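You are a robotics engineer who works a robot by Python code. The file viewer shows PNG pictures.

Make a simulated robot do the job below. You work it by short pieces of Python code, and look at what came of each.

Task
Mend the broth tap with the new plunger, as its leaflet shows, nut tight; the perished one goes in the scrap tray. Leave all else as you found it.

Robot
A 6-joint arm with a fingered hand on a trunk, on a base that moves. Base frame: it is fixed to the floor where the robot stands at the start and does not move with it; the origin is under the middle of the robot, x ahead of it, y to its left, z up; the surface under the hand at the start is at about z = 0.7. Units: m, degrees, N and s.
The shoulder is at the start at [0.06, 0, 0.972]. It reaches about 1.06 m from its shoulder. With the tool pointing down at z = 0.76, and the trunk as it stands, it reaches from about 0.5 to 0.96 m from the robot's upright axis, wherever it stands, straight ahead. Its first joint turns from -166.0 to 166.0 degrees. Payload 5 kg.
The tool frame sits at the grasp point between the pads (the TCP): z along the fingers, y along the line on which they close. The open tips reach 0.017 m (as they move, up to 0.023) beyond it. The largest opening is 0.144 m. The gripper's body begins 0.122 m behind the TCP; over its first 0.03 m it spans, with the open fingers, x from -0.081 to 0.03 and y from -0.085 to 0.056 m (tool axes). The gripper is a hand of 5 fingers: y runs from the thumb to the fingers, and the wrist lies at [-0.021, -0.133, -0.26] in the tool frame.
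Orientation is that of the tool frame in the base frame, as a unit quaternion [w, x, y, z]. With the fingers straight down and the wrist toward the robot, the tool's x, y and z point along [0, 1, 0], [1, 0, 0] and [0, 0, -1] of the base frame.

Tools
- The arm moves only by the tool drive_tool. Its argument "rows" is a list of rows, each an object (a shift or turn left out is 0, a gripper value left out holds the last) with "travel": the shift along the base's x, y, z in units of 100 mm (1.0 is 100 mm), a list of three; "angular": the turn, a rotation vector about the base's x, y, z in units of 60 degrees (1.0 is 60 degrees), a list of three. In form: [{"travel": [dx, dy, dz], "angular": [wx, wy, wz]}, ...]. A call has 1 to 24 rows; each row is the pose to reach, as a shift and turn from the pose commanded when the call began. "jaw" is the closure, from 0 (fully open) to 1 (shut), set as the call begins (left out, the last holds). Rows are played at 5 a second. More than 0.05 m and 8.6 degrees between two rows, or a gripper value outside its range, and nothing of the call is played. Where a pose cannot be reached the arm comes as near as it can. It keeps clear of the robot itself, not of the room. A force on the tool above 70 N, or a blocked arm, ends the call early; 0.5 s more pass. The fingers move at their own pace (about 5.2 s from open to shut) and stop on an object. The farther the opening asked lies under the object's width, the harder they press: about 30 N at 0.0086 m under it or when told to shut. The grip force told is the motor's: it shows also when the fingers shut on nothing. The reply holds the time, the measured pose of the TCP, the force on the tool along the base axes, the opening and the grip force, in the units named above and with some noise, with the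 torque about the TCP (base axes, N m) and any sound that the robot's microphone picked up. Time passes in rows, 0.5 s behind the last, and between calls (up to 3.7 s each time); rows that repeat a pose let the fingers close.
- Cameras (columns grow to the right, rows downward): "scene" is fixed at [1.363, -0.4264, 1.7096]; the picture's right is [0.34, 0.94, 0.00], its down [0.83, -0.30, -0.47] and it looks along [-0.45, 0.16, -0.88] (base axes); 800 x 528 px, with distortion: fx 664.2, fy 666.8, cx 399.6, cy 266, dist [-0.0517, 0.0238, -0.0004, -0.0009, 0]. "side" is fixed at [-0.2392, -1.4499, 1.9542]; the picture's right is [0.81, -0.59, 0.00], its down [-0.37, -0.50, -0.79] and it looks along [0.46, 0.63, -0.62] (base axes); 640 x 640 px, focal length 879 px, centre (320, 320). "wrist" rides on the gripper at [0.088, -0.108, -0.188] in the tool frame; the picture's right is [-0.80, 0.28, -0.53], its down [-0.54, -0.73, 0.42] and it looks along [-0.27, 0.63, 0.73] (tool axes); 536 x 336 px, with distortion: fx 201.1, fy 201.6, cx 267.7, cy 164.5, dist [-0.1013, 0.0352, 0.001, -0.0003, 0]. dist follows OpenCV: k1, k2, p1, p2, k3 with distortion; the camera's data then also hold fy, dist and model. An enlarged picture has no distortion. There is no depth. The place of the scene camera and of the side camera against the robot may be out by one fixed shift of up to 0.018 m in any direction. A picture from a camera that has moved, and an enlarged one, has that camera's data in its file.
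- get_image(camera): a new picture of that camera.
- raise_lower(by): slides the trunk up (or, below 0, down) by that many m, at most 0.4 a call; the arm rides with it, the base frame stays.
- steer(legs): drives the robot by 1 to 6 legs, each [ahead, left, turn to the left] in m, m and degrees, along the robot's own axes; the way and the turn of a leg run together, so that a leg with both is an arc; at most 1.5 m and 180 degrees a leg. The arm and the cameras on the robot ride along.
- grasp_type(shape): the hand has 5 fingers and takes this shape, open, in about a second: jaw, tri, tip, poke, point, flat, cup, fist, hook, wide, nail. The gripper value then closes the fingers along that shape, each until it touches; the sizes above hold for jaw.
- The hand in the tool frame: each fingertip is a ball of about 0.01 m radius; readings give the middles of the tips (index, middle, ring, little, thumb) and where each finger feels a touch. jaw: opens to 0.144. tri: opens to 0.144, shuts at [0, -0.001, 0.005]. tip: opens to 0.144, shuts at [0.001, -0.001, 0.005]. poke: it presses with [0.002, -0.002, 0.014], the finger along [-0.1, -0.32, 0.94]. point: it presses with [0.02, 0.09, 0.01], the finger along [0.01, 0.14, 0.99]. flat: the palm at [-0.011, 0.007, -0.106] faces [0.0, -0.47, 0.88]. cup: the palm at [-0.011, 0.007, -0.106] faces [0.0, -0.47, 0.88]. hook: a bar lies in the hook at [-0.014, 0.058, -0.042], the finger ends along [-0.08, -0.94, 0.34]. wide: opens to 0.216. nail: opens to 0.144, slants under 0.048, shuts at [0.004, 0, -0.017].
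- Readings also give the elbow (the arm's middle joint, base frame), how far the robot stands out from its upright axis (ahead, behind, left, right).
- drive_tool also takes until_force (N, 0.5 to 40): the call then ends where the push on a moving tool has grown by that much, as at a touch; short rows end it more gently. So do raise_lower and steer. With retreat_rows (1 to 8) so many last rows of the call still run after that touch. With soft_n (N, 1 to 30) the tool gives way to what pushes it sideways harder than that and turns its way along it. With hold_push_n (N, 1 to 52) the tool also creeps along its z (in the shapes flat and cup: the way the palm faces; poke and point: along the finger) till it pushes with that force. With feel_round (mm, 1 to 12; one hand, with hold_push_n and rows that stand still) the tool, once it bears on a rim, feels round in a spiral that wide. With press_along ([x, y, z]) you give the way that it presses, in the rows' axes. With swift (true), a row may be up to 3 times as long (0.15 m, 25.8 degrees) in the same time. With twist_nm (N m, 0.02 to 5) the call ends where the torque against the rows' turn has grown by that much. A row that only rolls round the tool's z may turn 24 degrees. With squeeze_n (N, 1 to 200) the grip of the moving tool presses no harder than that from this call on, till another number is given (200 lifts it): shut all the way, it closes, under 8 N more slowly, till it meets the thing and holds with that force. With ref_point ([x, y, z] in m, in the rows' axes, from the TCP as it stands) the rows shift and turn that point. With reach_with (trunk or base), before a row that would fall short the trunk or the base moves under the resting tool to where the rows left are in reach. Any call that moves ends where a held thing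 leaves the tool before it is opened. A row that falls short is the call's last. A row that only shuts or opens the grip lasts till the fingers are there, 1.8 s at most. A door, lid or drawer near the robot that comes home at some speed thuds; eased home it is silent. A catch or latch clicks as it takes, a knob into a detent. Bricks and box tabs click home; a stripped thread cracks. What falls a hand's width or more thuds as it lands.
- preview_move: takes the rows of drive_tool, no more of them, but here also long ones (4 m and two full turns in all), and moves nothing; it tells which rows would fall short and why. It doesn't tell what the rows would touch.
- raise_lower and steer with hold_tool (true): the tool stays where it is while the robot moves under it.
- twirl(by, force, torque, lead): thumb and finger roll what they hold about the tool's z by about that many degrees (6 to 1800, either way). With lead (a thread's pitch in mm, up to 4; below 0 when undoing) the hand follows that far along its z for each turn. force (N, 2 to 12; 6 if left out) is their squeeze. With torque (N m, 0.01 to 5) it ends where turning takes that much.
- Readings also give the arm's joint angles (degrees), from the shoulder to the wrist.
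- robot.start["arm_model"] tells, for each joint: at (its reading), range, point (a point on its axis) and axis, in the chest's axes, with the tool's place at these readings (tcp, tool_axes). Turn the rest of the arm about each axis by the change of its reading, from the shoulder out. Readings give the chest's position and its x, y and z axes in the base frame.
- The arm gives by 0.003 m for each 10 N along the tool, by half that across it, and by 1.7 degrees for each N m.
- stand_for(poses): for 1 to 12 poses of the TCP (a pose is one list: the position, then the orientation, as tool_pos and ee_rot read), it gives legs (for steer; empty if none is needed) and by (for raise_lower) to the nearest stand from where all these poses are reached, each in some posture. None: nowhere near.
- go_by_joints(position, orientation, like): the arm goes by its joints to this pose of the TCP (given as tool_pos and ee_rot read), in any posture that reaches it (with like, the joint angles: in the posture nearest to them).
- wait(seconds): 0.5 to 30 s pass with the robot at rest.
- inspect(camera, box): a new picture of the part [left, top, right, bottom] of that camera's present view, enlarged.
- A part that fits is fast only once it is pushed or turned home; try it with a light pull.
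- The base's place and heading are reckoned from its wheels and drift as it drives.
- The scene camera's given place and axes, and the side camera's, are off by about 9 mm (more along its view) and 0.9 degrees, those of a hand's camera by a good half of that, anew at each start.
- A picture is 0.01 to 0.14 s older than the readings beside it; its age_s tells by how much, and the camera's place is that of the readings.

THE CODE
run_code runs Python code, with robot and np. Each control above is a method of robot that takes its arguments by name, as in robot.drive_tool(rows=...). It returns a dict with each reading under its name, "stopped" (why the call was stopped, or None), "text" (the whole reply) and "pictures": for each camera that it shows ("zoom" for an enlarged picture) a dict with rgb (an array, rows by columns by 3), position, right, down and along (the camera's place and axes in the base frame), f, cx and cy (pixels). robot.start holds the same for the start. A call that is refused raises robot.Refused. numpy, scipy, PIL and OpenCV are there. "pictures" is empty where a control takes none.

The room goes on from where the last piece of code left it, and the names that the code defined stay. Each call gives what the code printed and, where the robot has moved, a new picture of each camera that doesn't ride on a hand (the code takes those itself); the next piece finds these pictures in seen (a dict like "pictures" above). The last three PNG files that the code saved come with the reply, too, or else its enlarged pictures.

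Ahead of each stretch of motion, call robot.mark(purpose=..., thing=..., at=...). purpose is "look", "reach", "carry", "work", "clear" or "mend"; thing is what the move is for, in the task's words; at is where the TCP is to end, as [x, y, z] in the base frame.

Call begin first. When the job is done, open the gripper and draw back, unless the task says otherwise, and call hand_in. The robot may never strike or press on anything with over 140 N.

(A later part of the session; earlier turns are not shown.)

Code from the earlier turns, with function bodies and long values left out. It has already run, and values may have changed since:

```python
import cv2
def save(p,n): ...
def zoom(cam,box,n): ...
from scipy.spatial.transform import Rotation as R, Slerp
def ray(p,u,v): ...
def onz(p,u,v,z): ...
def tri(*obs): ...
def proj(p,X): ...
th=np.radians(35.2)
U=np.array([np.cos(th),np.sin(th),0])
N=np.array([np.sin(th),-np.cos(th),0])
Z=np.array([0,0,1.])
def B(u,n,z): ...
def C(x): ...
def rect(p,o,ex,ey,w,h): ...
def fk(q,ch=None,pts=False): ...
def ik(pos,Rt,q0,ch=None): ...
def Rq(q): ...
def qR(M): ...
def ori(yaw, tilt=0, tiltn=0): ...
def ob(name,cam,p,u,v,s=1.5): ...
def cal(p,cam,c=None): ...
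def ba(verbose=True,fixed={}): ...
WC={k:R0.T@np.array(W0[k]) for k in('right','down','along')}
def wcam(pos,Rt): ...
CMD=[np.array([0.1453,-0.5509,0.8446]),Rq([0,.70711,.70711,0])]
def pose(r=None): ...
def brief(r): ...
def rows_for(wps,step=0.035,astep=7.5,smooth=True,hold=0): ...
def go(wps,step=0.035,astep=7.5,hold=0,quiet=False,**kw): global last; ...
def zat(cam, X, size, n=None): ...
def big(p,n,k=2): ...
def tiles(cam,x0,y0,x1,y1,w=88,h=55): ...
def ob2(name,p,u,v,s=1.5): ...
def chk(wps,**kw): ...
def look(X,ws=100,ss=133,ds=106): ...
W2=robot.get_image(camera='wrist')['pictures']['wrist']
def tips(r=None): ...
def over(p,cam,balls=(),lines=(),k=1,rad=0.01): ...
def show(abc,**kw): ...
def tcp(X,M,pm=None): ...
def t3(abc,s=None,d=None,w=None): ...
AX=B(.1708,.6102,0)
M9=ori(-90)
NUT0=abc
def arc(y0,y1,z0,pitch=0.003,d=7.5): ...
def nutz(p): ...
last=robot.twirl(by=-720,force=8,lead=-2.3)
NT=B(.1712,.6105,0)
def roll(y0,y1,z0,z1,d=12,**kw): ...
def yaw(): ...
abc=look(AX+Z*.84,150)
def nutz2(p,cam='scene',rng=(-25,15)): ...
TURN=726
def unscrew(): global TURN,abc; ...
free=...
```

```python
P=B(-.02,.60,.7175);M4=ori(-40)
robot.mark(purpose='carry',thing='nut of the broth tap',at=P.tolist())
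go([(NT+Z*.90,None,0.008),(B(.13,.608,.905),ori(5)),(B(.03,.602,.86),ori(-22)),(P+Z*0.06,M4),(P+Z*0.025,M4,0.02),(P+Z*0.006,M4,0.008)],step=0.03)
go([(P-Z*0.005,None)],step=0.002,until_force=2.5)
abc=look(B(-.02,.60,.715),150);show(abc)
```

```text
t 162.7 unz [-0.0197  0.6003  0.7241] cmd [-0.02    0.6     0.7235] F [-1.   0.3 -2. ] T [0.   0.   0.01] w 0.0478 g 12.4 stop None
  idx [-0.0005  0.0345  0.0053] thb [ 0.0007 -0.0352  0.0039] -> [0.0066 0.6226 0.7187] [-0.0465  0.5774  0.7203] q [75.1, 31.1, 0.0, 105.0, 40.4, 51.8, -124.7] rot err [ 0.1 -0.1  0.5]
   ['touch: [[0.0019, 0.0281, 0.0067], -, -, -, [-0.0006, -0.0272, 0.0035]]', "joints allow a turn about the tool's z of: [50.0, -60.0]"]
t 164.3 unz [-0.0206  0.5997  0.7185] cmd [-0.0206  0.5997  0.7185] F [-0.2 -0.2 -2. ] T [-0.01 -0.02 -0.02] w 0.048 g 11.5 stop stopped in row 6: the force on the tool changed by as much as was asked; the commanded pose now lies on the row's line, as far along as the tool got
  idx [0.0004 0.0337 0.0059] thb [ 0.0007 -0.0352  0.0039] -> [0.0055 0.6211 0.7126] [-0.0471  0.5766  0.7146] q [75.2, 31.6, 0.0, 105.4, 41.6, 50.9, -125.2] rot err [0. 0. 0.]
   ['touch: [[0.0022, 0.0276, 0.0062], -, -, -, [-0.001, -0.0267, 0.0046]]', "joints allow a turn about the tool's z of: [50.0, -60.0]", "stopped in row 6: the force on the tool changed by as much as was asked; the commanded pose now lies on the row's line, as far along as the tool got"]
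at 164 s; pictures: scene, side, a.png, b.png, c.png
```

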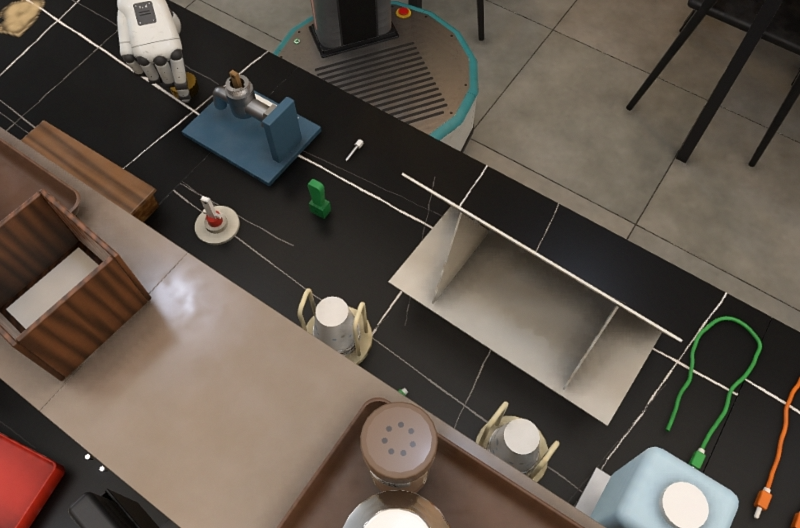

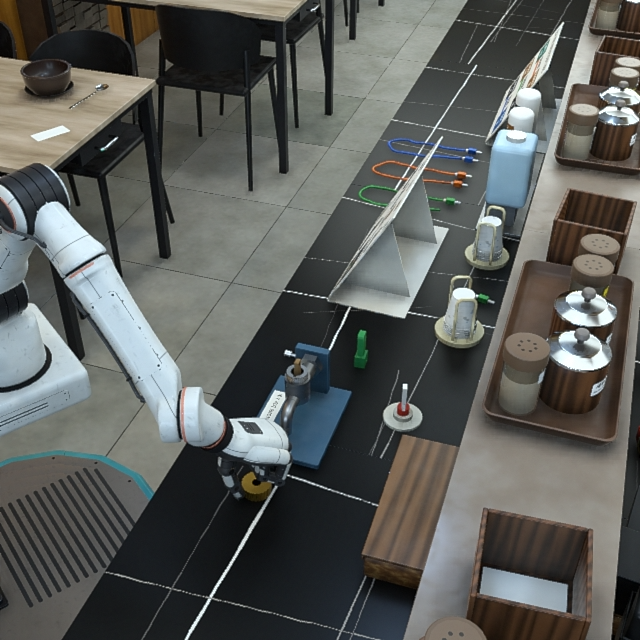

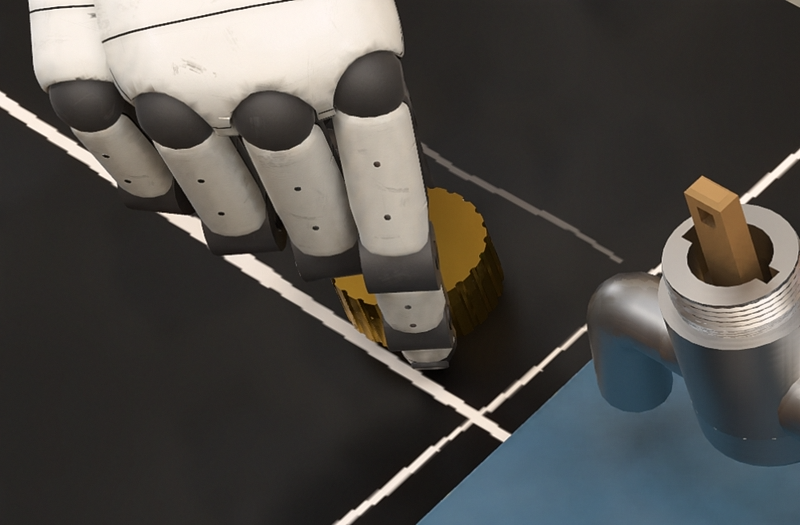

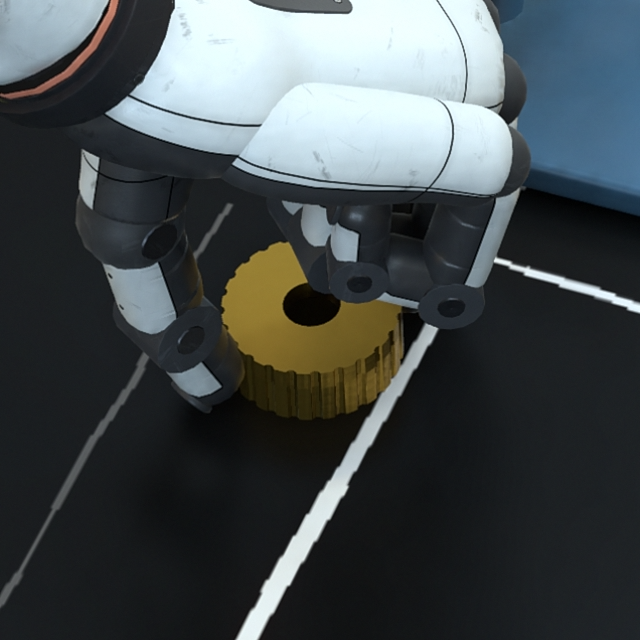

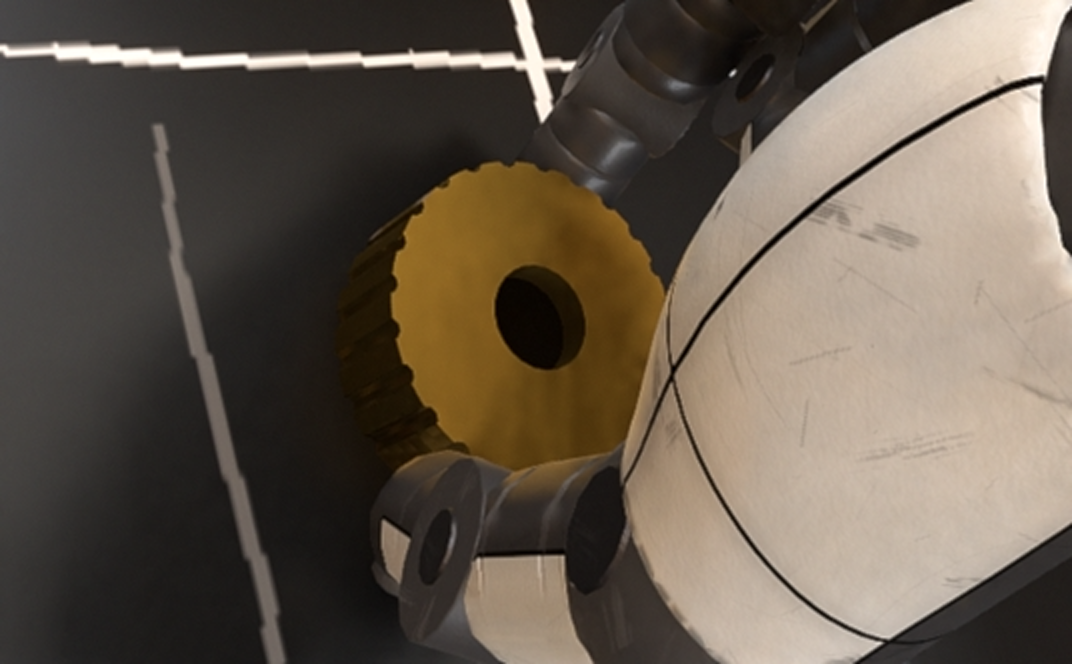

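```python
NUTP=t3(abc,None,(311,303),(540,317))
s_=zat('scene',AX+Z*.85,133);d_=zat('side',AX+Z*.85,106)
robot.mark(purpose='clear',thing='nut of the broth tap',at=(CMD[0]+Z*0.05).tolist())
go([(CMD[0],None)],jaw=0.53,quiet=True)
P=tcp(B(.1720,.6112,.857),M9)
robot.mark(purpose='reach',thing='perished plunger',at=P.tolist())
go([(CMD[0]+Z*0.04,None,0.02),(B(.0,.60,.83),ori(-48)),(B(.09,.607,.90),ori(-72)),(P+Z*0.04-U*0.01,M9),(P,M9,0.012)])
abc=look(AX+Z*.85,120);show(abc,balls=tips()[[0,4]])
```

```text
[-0.0185  0.5963  0.7215] [0.0001, 0.0001]
t 169.2 unz [0.1718 0.6118 0.86  ] cmd [0.1712 0.6117 0.862 ] F [ 0.4 -0.4 -0.4] T [ 0.02 -0.02 -0.01] w 0.0674 g 0.0 stop None
  idx [-0.0004  0.0445  0.0046] thb [-0.0004 -0.0463  0.0038] -> [0.1716 0.6563 0.8554] [0.1713 0.5655 0.8562] q [41.9, 8.4, 0.0, 115.2, -27.9, 24.6, 24.2] rot err [ 0.  -0.1  0.2]
   ["joints allow a turn about the tool's z of: [210.0, 0.0]"]
at 169 s; pictures: scene, side, a.png, b.png, c.png
```

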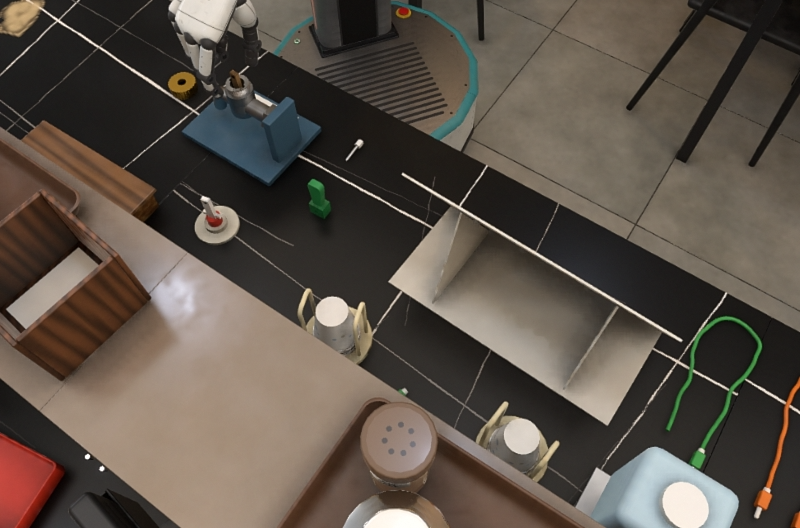

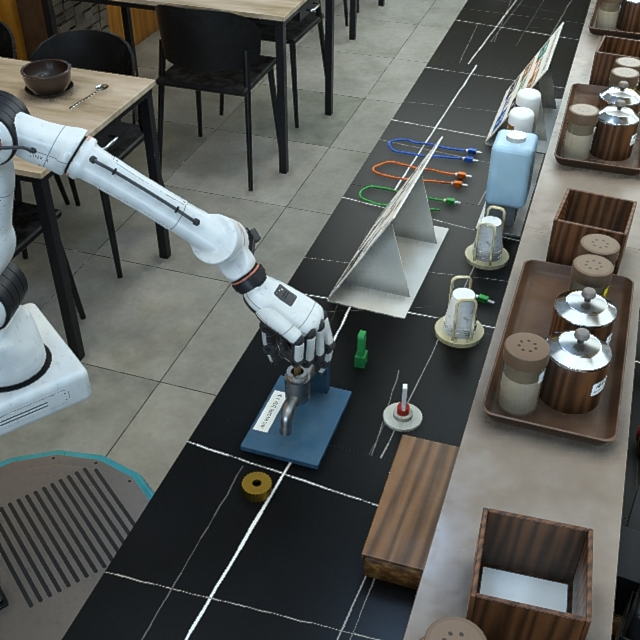

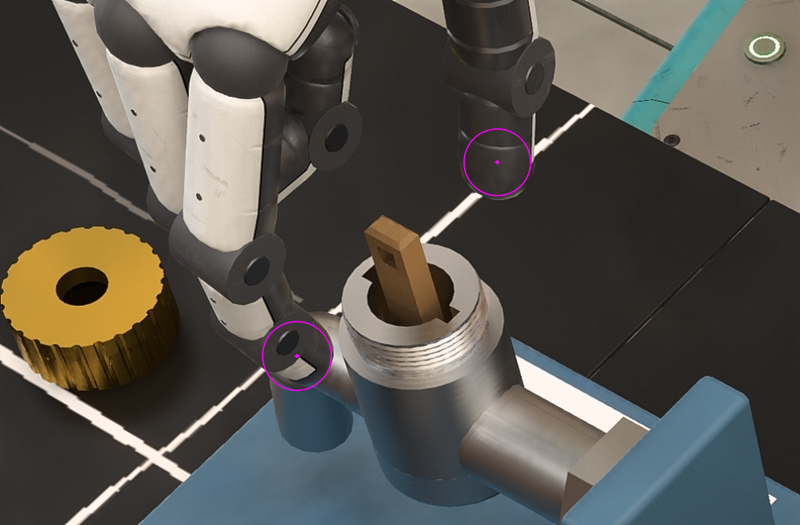

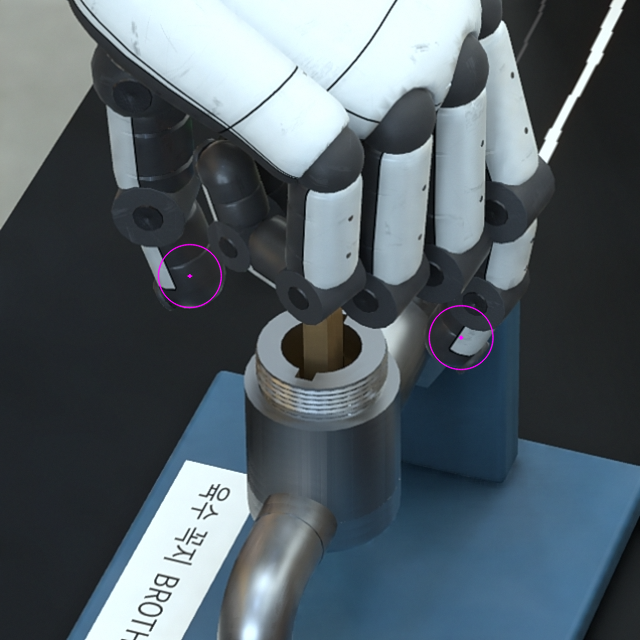

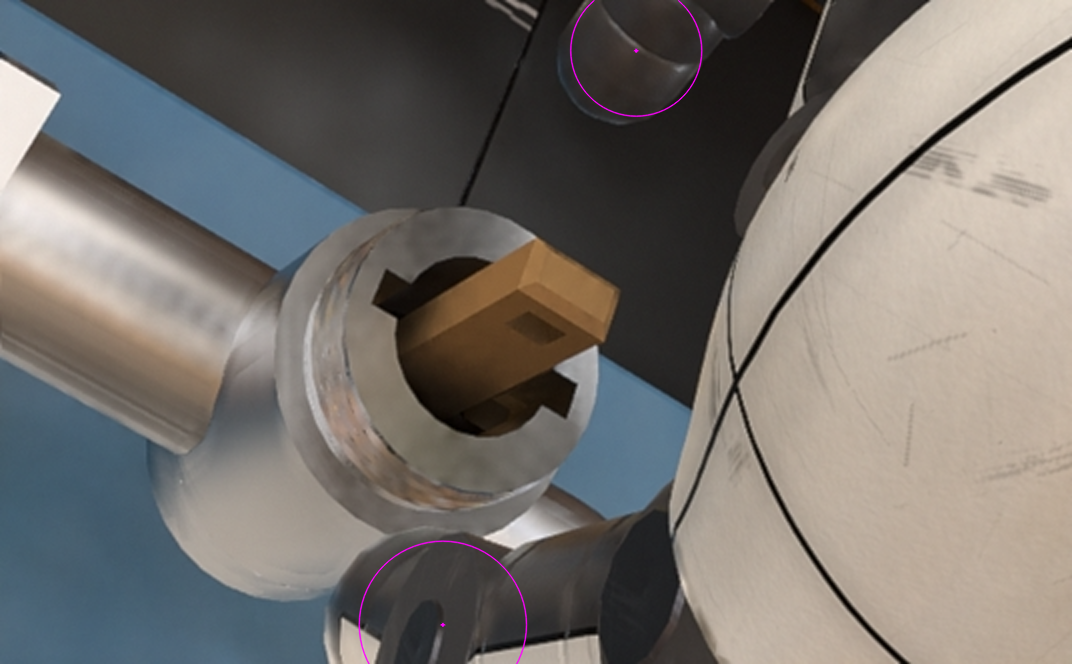

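```python
NECK=abc
k1=t3(abc,(452,322),None,(384,268));k2=t3(abc,(460,311),None,(371,302));k3=t3(abc,(362,276),(310,381),(578,384));k4=t3(abc,None,(295,378),(566,419))
print('neck',C((k1+k2+k3+k4)/4));d=C(k1+k2-k3-k4)/2;print(d)
OLDTOP=t3(abc,(391,231),None,(572,285))
go([(CMD[0]+B(-0.0008,-0.0005,0.001),None)],jaw=1,squeeze_n=16,hold=12)
robot.mark(purpose='work',thing='perished plunger',at=(CMD[0]+Z*0.065).tolist())
go([(CMD[0]+Z*0.065,None)],step=0.005,until_force=15)
abc=look(AX+Z*.87,150);show(abc,balls=tips()[[0,4]])
```

```text
[0.1893 0.6117 0.8396] [0.0009, 0.0009]
[0.1886 0.6067 0.8391] [0.0013, 0.0013]
[0.1546 0.6121 0.8389] [0.0011, 0.0002, 0.0011]
[0.1554 0.6064 0.8379] [0.0002, 0.0002]
neck [0.172  0.6092 0.8388]
[ 0.0339 -0.0001  0.001 ]
[0.1721 0.6101 0.8651] [0.0013, 0.0013]
t 172.3 unz [0.1717 0.6117 0.8623] cmd [0.1704 0.6112 0.863 ] F [ 0.   0.9 -0.4] T [-0.07 -0.   -0.01] w 0.0037 g 15.5 stop None
  idx [0.0018 0.0099 0.0063] thb [ 0.0001 -0.0109  0.0042] -> [0.1735 0.6216 0.856 ] [0.1717 0.6008 0.8581] q [41.9, 8.2, 0.0, 115.2, -27.8, 24.7, 24.0] rot err [-0.1 -0.   0.2]
   ['mean force: [0.11, 0.07, 0.21]', 'touch: [[0.002, 0.0046, 0.0075], -, -, -, [0.0002, -0.0037, 0.0032]]', "joints allow a turn about the tool's z of: [210.0, 0.0]"]
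t 175.5 unz [0.1712 0.6113 0.9269] cmd [0.1704 0.6112 0.928 ] F [ 0.5 -0.2 -0.1] T [-0.01  0.01 -0.02] w 0.0037 g 16.2 stop None
  idx [0.0022 0.0093 0.0048] thb [ 0.0001 -0.0109  0.0042] -> [0.1735 0.6206 0.9221] [0.1713 0.6004 0.9227] q [42.0, 4.0, 0.0, 110.5, -24.3, 34.7, 14.6] rot err [ 0.  -0.1  0.2]
   ['touch: [[0.0012, 0.0028, 0.0059], -, -, -, [0.0001, -0.0051, 0.0052]]', "joints allow a turn about the tool's z of: [130.0, 0.0]"]
at 175 s; pictures: scene, side, a.png, b.png, c.png
```

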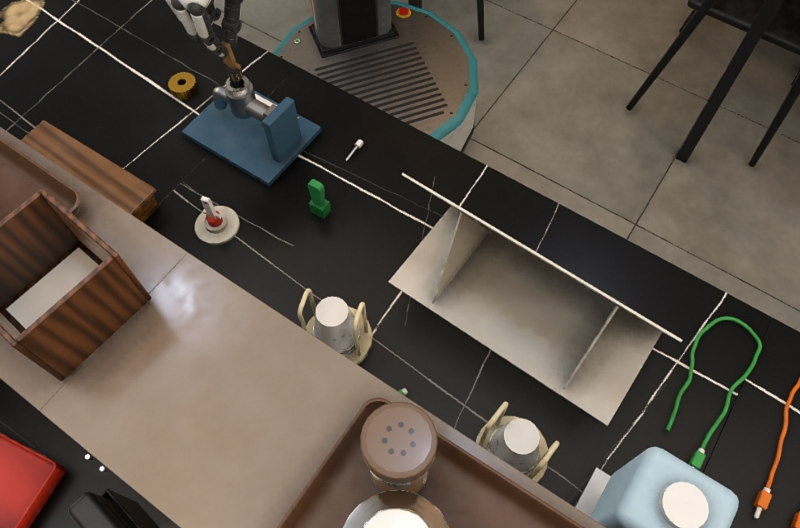

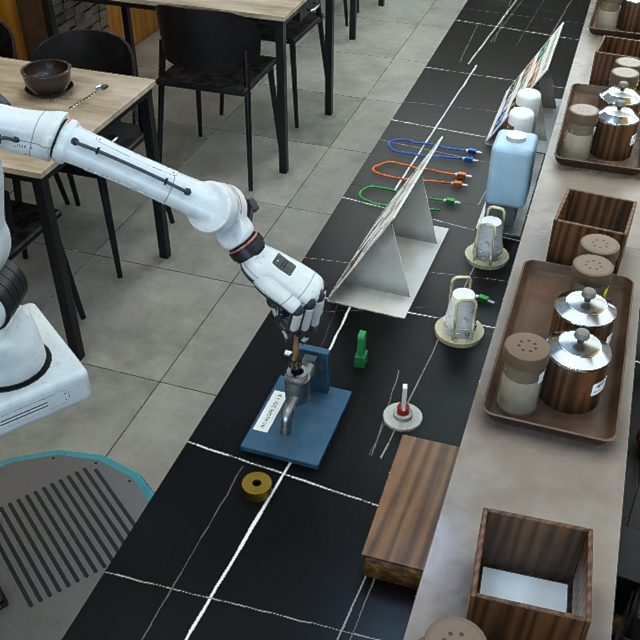

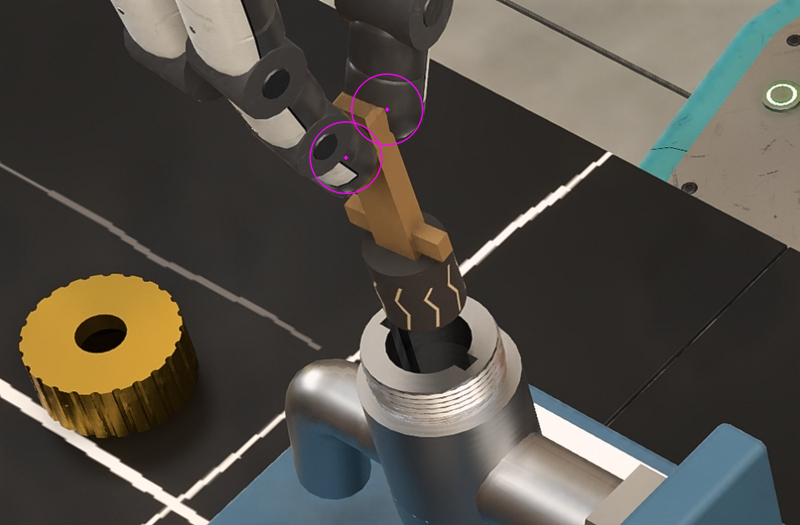

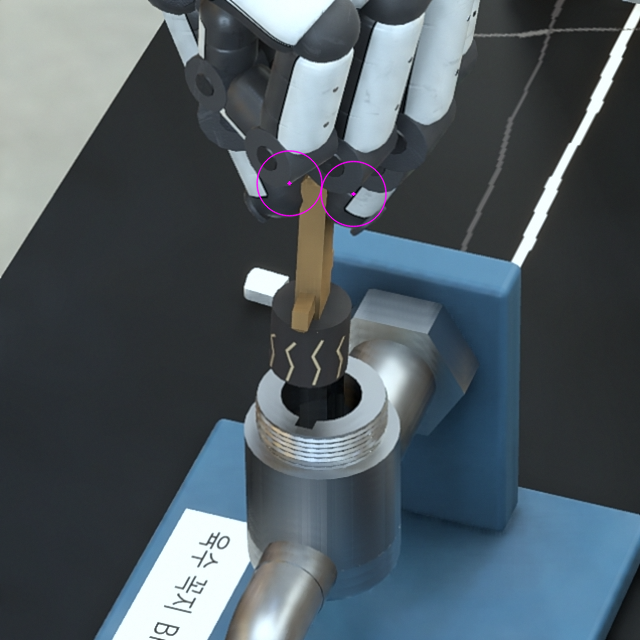

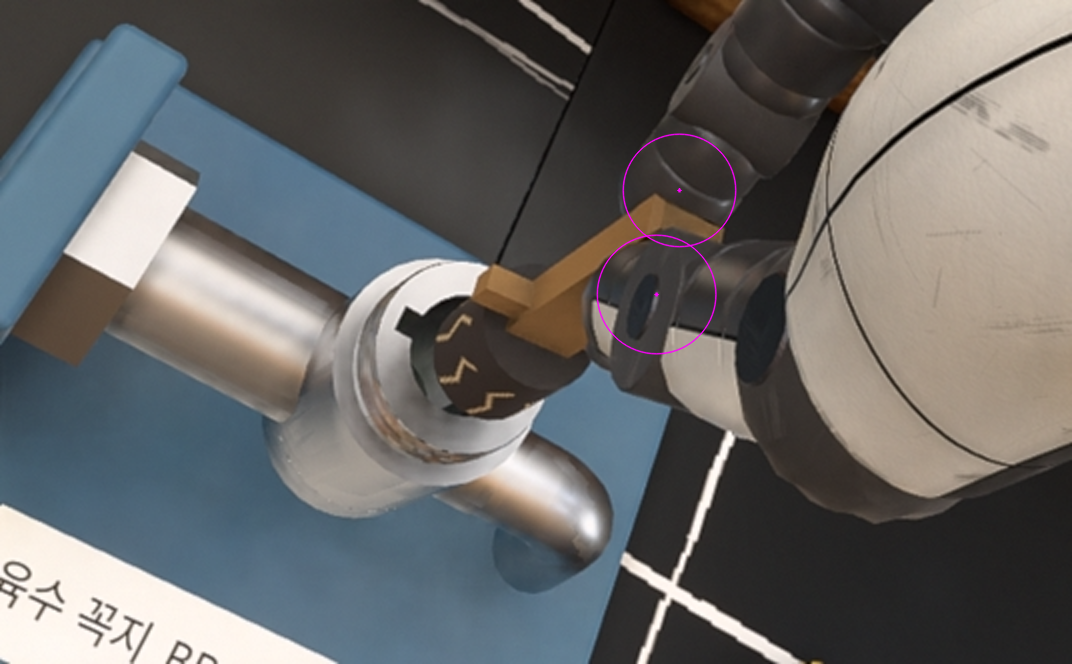

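```python
W3=robot.get_image(camera='wrist')['pictures']['wrist'];big(W3,'a.png')
mask=np.ones((336,536),np.uint8);cv2.fillPoly(mask,[np.array([(225,215),(320,105),(350,100),(536,175),(536,336),(490,336),(365,230),(300,260),(240,235)])],0)
def cover(P,M):
    c=wcam(P,M);out=[]
    for el in(-8,-15,-30):
        s=''
        for az in range(180,-181,-10):
            a=th+np.radians(az);d=np.array([np.cos(a)*np.cos(np.radians(el)),np.sin(a)*np.cos(np.radians(el)),np.sin(np.radians(el))])
            ok=False
            if d@c['along']>.45:
                u,v=proj(c,c['position']+d)[0];ok=0<=u<536 and 0<=v<336 and mask[int(v),int(u)]
            s+=('#' if ok else '.') if az else ('O' if ok else 'o')
        out.append(s)
    return out
for P,yw,tl,tn in [((.5,.3,1.25),-10,0,25),((.5,.3,1.25),0,0,35),((.55,.25,1.3),-20,0,40),((.55,.25,1.3),-40,-20,35),((.55,.25,1.3),-60,-30,40)]:
    M=ori(yw,tl,tn);q,e=ik(B(*P),M,last['joint angles']);print(P,yw,tl,tn,q.round(0),round(e),C(wcam(B(*P),M)['position']));print('\n'.join(cover(B(*P),M)))
```

```text
(0.5, 0.3, 1.25) -10 0 25 [ 15. -15.   0.  96.  29.  66. -68.] 0 [0.3377 0.193  1.3805]
................##O##................
...............###O##................
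...............###O##...##...........
(0.5, 0.3, 1.25) 0 0 35 [ 21. -16.   0. 103.  47.  70. -94.] 0 [0.3035 0.2106 1.3404]
...............###O#.....#...........
..............####O#...##............
..............####O#..###............
(0.55, 0.25, 1.3) -20 0 40 [  4. -23.   0. 104.  39.  41. -49.] 0 [0.3748 0.1287 1.3969]
................##O###...............
................##O##................
................##O##...##...........
(0.55, 0.25, 1.3) -40 -20 35 [  3. -16.   0.  92.  11.  58.  -0.] 0 [0.4215 0.167  1.4771]
................##O########..........
................##O########..........
...............###O####..............
(0.55, 0.25, 1.3) -60 -30 40 [  1. -14.   0.  88.  -1.  68.  30.] 0 [0.4474 0.2084 1.5062]
.................#O###...............
................##O#####.............
..............####O##########........
at 175 s; pictures: a.png
```

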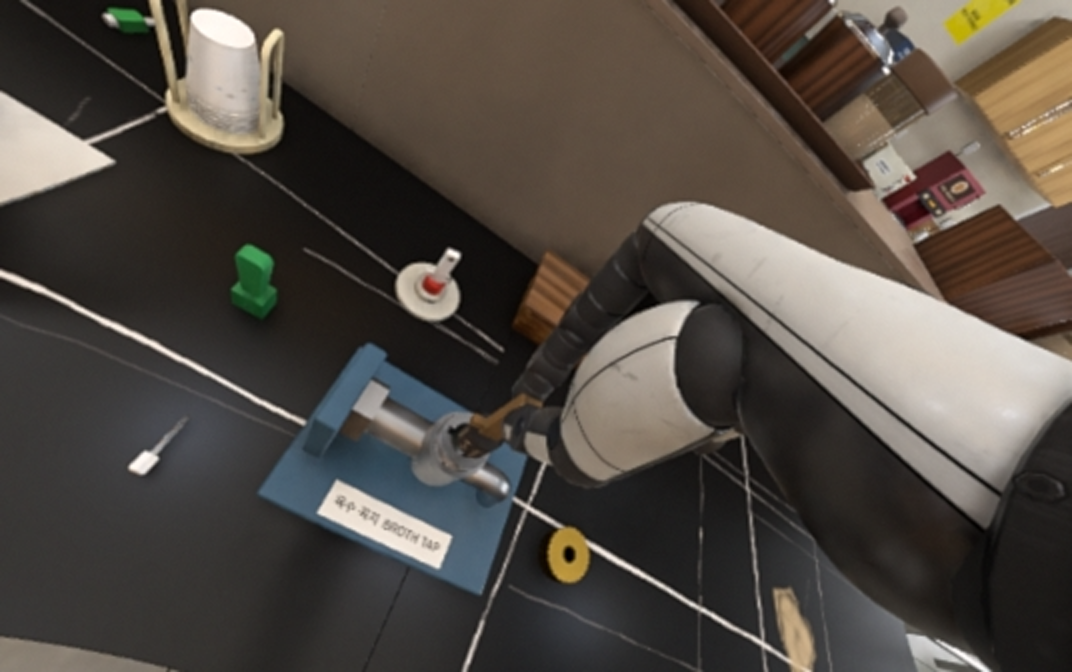

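```python
def camori(az,el,roll=0):
    a=th+np.radians(az);al=np.array([np.cos(a)*np.cos(np.radians(el)),np.sin(a)*np.cos(np.radians(el)),np.sin(np.radians(el))])
    r=np.cross(al,Z);r/=np.linalg.norm(r);r=R.from_rotvec(-al*np.radians(roll)).apply(r);d=np.cross(al,r)
    return R.from_matrix(np.stack([r,d,al],1)@np.stack([WC['right'],WC['down'],WC['along']],1).T).as_matrix()
Ml=camori(0,-32,12);P=B(.58,.25,1.25)
print(C(Ml[:,2]),C(Ml[:,1]));print('\n'.join(cover(P,Ml)))
wp=[(CMD[0]+Z*0.04,None,0.02),(B(.36,.5,1.12),R.from_matrix([M9,Ml]).mean().as_matrix()),(P,Ml)]
chk(wp,step=0.04)
```

```text
[ 0.3419 -0.4327 -0.8342] [0.9392 0.1266 0.3193]
.............#####O#####.............
.............#####O..................
............######O..................
18 rows
[ 42.   3.   0. 108. -24.  38.  12.] 0.0
[ 42.   2.   0. 107. -24.  41.  10.] 0.0
[ 42.   0.   0. 106. -15.  43.  -1.] 0.0
[ 41.  -2.   0. 105.  -7.  46. -12.] 0.0
[ 41.  -3.   0. 103.  -0.  50. -21.] 0.0
[ 40.  -3.   0. 101.   5.  54. -30.] 0.0
[ 39.  -3.   0.  99.  10.  59. -37.] 0.0
[ 38.  -2.   0.  96.  13.  64. -43.] 0.0
[ 37.  -2.   0.  93.  16.  69. -48.] 0.0
[ 34.  -3.   0.  93.  18.  72. -51.] 0.0
[ 32.  -3.   0.  93.  20.  74. -54.] 0.0
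[ 30.  -3.   0.  92.  22.  76. -56.] 0.0
[ 27.  -3.   0.  91.  24.  78. -57.] 0.0
[ 24.  -3.   0.  90.  26.  79. -59.] 0.0
[ 21.  -2.   0.  88.  27.  81. -60.] 0.0
[ 18.  -1.   0.  86.  29.  82. -62.] 0.0
[ 14.   1.   0.  83.  31.  83. -63.] 0.0
[ 11.   3.   0.  80.  32.  85. -64.] 0.0
every row is in reach
fingertips at the last pose, as now bent (base frame): [[0.626, 0.139, 1.249], [0.62, 0.075, 1.312], [0.63, 0.051, 1.309], [0.637, 0.035, 1.307], [0.609, 0.127, 1.242]]
at 175 s; pictures: scene, side
```

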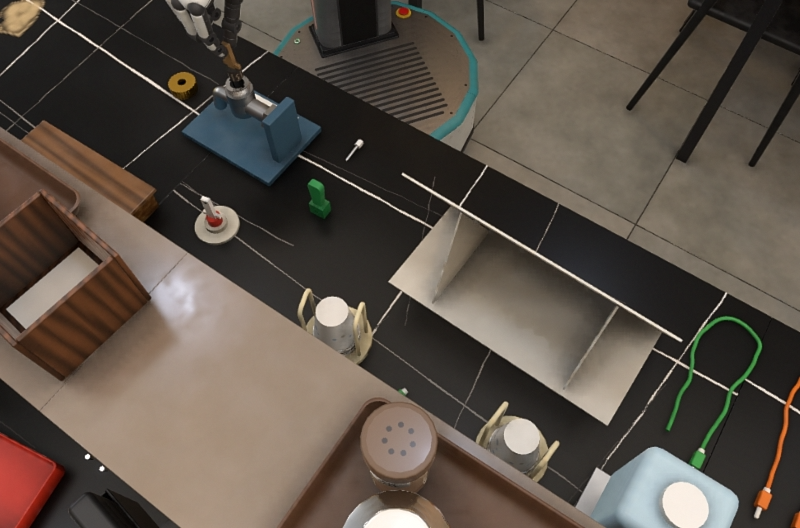

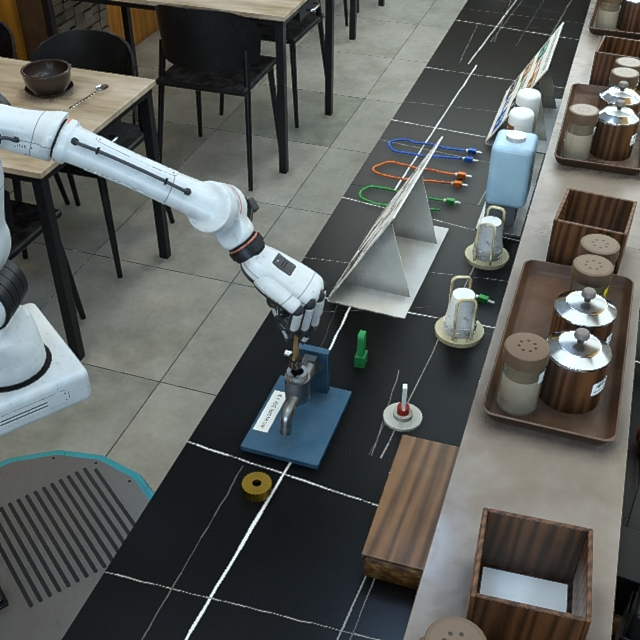

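```python
Ml=camori(-3,-37,10);P=B(.48,.45,1.25)
robot.mark(purpose='look',thing='scrap tray',at=P.tolist())
go([(CMD[0]+Z*0.04,None,0.02),(P,Ml)],step=0.04)
W4=robot.get_image(camera='wrist')['pictures']['wrist'];big(W4,'a.png')
x=zoom('wrist',[200,0,380,112],'b.png');big(x,'b.png')
x=zoom('wrist',[20,0,220,125],'c.png');big(x,'c.png')
```

```text
t 178.7 unz [0.4812 0.4517 1.2497] cmd [0.48 0.45 1.25] F [-0.8  1.  -0.8] T [ 0.03  0.08 -0.05] w 0.0028 g 15.7 stop None
  idx [0.0021 0.0101 0.0059] thb [ 0.0001 -0.0109  0.0042] -> [0.4928 0.4493 1.248 ] [0.4721 0.4476 1.2436] q [31.3, 24.7, 0.0, 48.8, 19.6, 112.6, -74.8] rot err [-0.4 -0.1 -0. ]
   ['touch: [[0.0016, 0.0028, 0.006], -, -, -, [0.0009, -0.0039, 0.005]]', "joints allow a turn about the tool's z of: [80.0, -30.0]"]
at 179 s; pictures: scene, side, a.png, b.png, c.png
```

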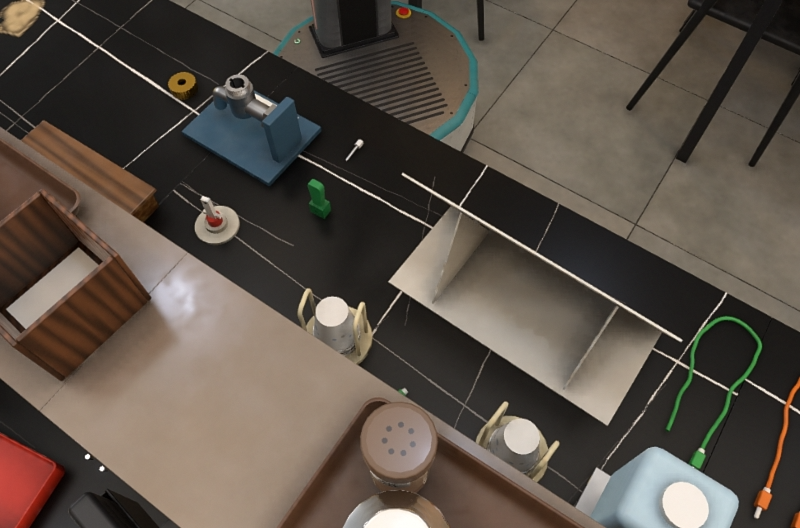

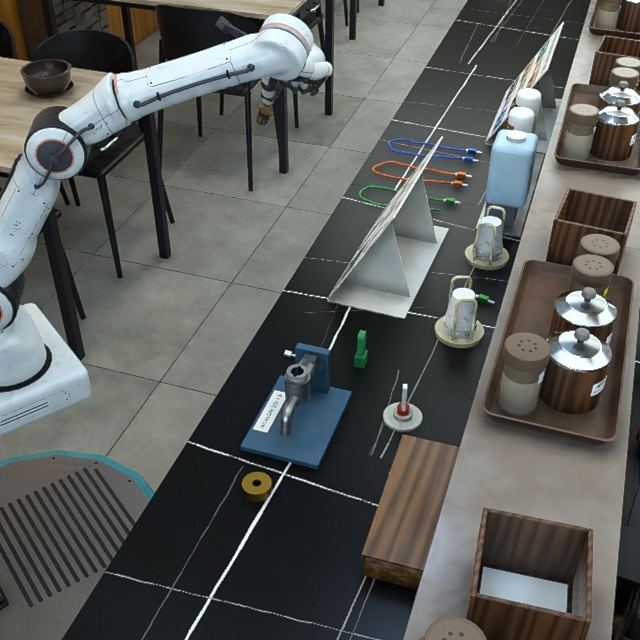

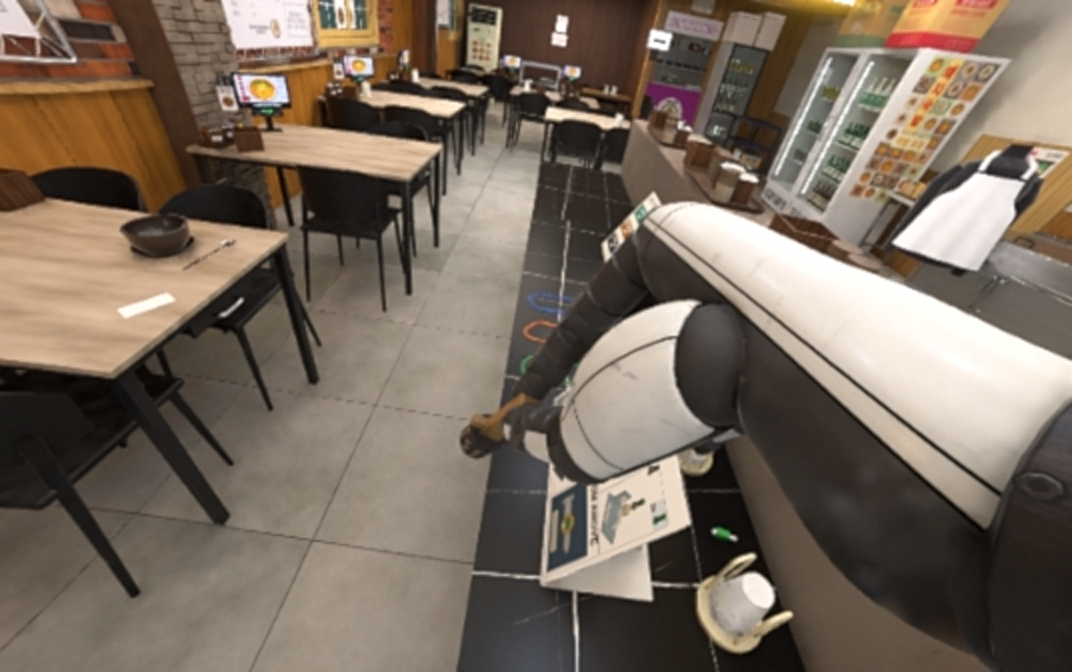

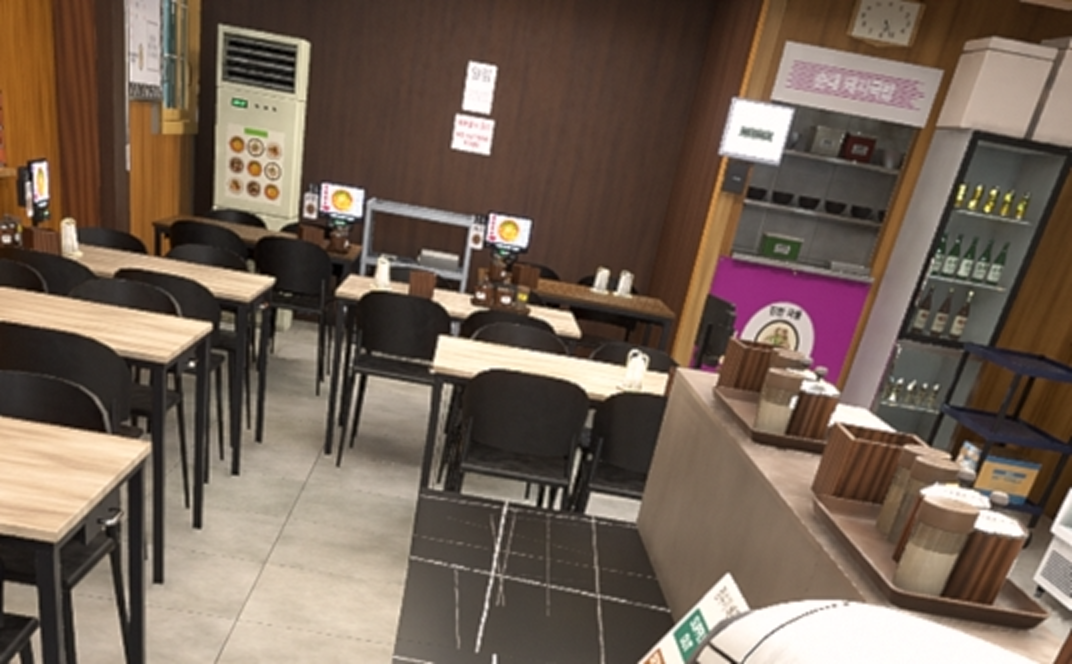

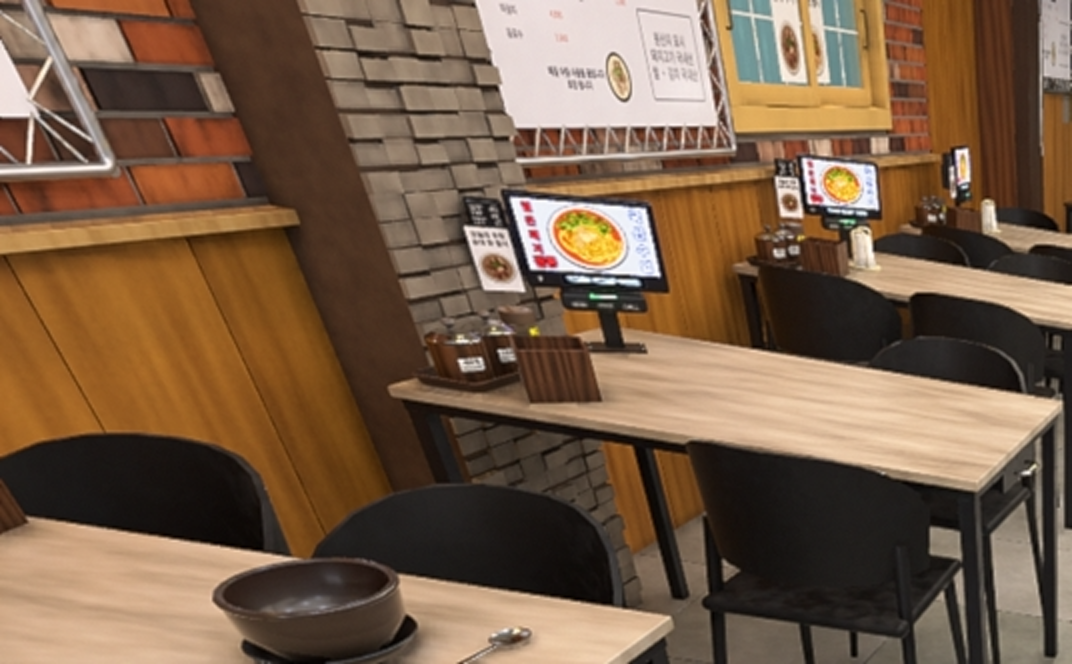

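```python
x=zoom('wrist',[356,60,536,172],'a.png');big(x,'a.png')
print(C(onz(cal(W2,'wrist'),305,44,0)),C(onz(cal(W2,'wrist'),329,67,0.7)),C(onz(cal(W2,'wrist'),246,3,0.7)))
for P,az,el,rl in [((-.2,.55,1.2),-150,-38,12),((-.2,.5,1.2),-165,-38,15),((-.25,.45,1.2),-175,-38,15),((-.1,.5,1.2),-160,-38,20)]:
    M=camori(az,el,rl);print(P,az,C(wcam(B(*P),M)['position']));print('\n'.join(cover(B(*P),M)))
    q=last['joint angles']
    for s in np.linspace(0,1,13)[1:]:
        q,e=ik(CMD[0]*(1-s)+B(*P)*s+N*0.1*np.sin(np.pi*s),camori(-3+(az+3)*s,-37,10+(rl-10)*s),q)
        if e>1 or s==1 or abs(s-.5)<.01: print(round(s,2),q.round(0),round(e))
```

```text
[-3.0408  0.4922  0.    ] [-0.8439  0.4176  0.7   ] [-0.8749  0.9502  0.7   ]
(-0.2, 0.55, 1.2) -150 [-0.0624  0.4853  1.378 ]
###...............o.........#########
#.................o.........#######.#
..................o........#######...
0.5 [ 65.  -6.   0.  91.  26.  65. -38.] 0
1.0 [ 78. -17.   0. 104. -36.  46.  49.] 0
(-0.2, 0.5, 1.2) -165 [-0.0493  0.4754  1.3774]
####..............o..........########
#.................o..........########
..................o.........#######..
0.5 [ 62. -14.   0.  97.  20.  58. -27.] 0
1.0 [ 72. -21.   0. 106. -58.  62.  65.] 0
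(-0.25, 0.45, 1.2) -175 [-0.0973  0.4519  1.3774]
#####.............o...........#######
##................o...........#######
..................o..........#######.
0.5 [ 64. -19.   0. 102.  18.  57. -23.] 0
1.0 [ 77. -22.   0. 107. -61.  66.  67.] 0
(-0.1, 0.5, 1.2) -160 [0.0502 0.4658 1.3762]
####..............o...........#######
..................o..........#######.
..................o.........#######..
0.5 [ 55. -13.   0.  96.  16.  57. -24.] 0
1.0 [ 57. -24.   0. 107. -64.  72.  63.] 0
at 179 s; pictures: a.png
```

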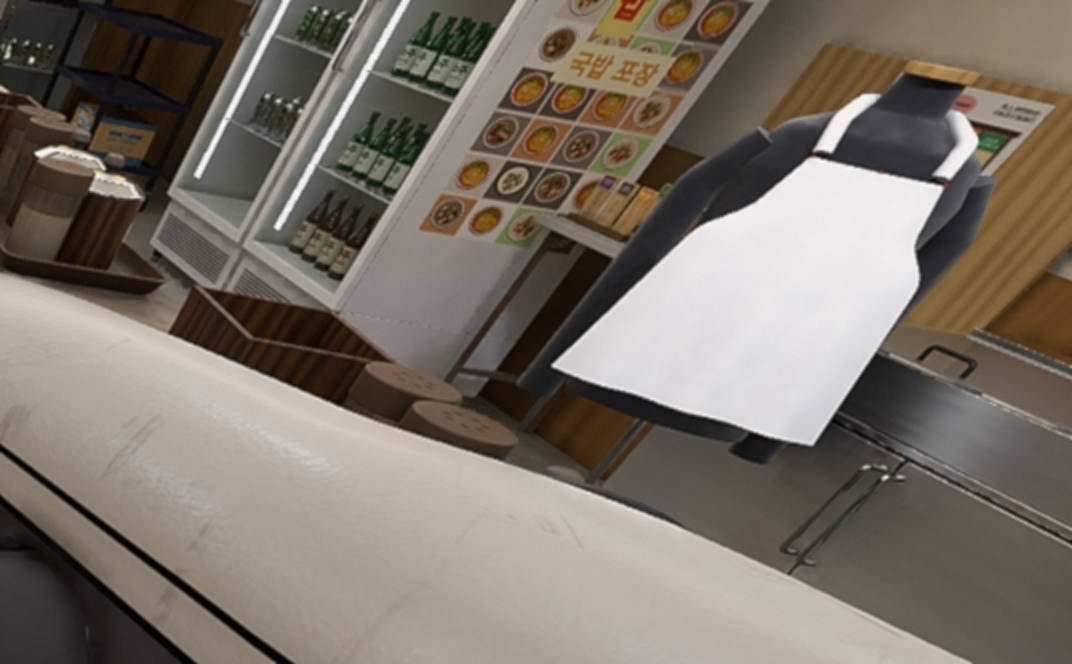

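```python
Pa=CMD[0].copy();Pb=B(-.2,.5,1.2)
robot.mark(purpose='look',thing='scrap tray',at=Pb.tolist())
f=lambda s:(Pa*(1-s)+Pb*s+N*0.1*np.sin(np.pi*s),camori(-3-162*s,-37,10+5*s))
go([f(s) for s in np.linspace(0,.45,6)[1:]],step=0.045,astep=8.2)
W5=robot.get_image(camera='wrist')['pictures']['wrist'];big(W5,'a.png')
x=zoom('wrist',[60,0,330,170],'b.png');big(x,'b.png')
x=zoom('wrist',[266,0,536,170],'c.png');big(x,'c.png')
```

```text
t 181.0 unz [0.1749 0.5695 1.2269] cmd [0.174  0.5713 1.2275] F [-0.1  0.2 -0.7] T [ 0.04 -0.01 -0.03] w 0.0028 g 16.2 stop None
  idx [0.0021 0.0101 0.0059] thb [ 0.0001 -0.0109  0.0042] -> [0.1807 0.5798 1.2252] [0.1758 0.5597 1.2207] q [60.1, -11.4, 0.0, 95.4, 23.7, 62.2, -34.4] rot err [-0.2  0.3 -0.2]
   ['touch: [[0.0012, 0.004, 0.0059], -, -, -, [0.0, -0.0041, 0.0054]]', "joints allow a turn about the tool's z of: [110.0, -100.0]"]
at 181 s; pictures: scene, side, a.png, b.png, c.png
```

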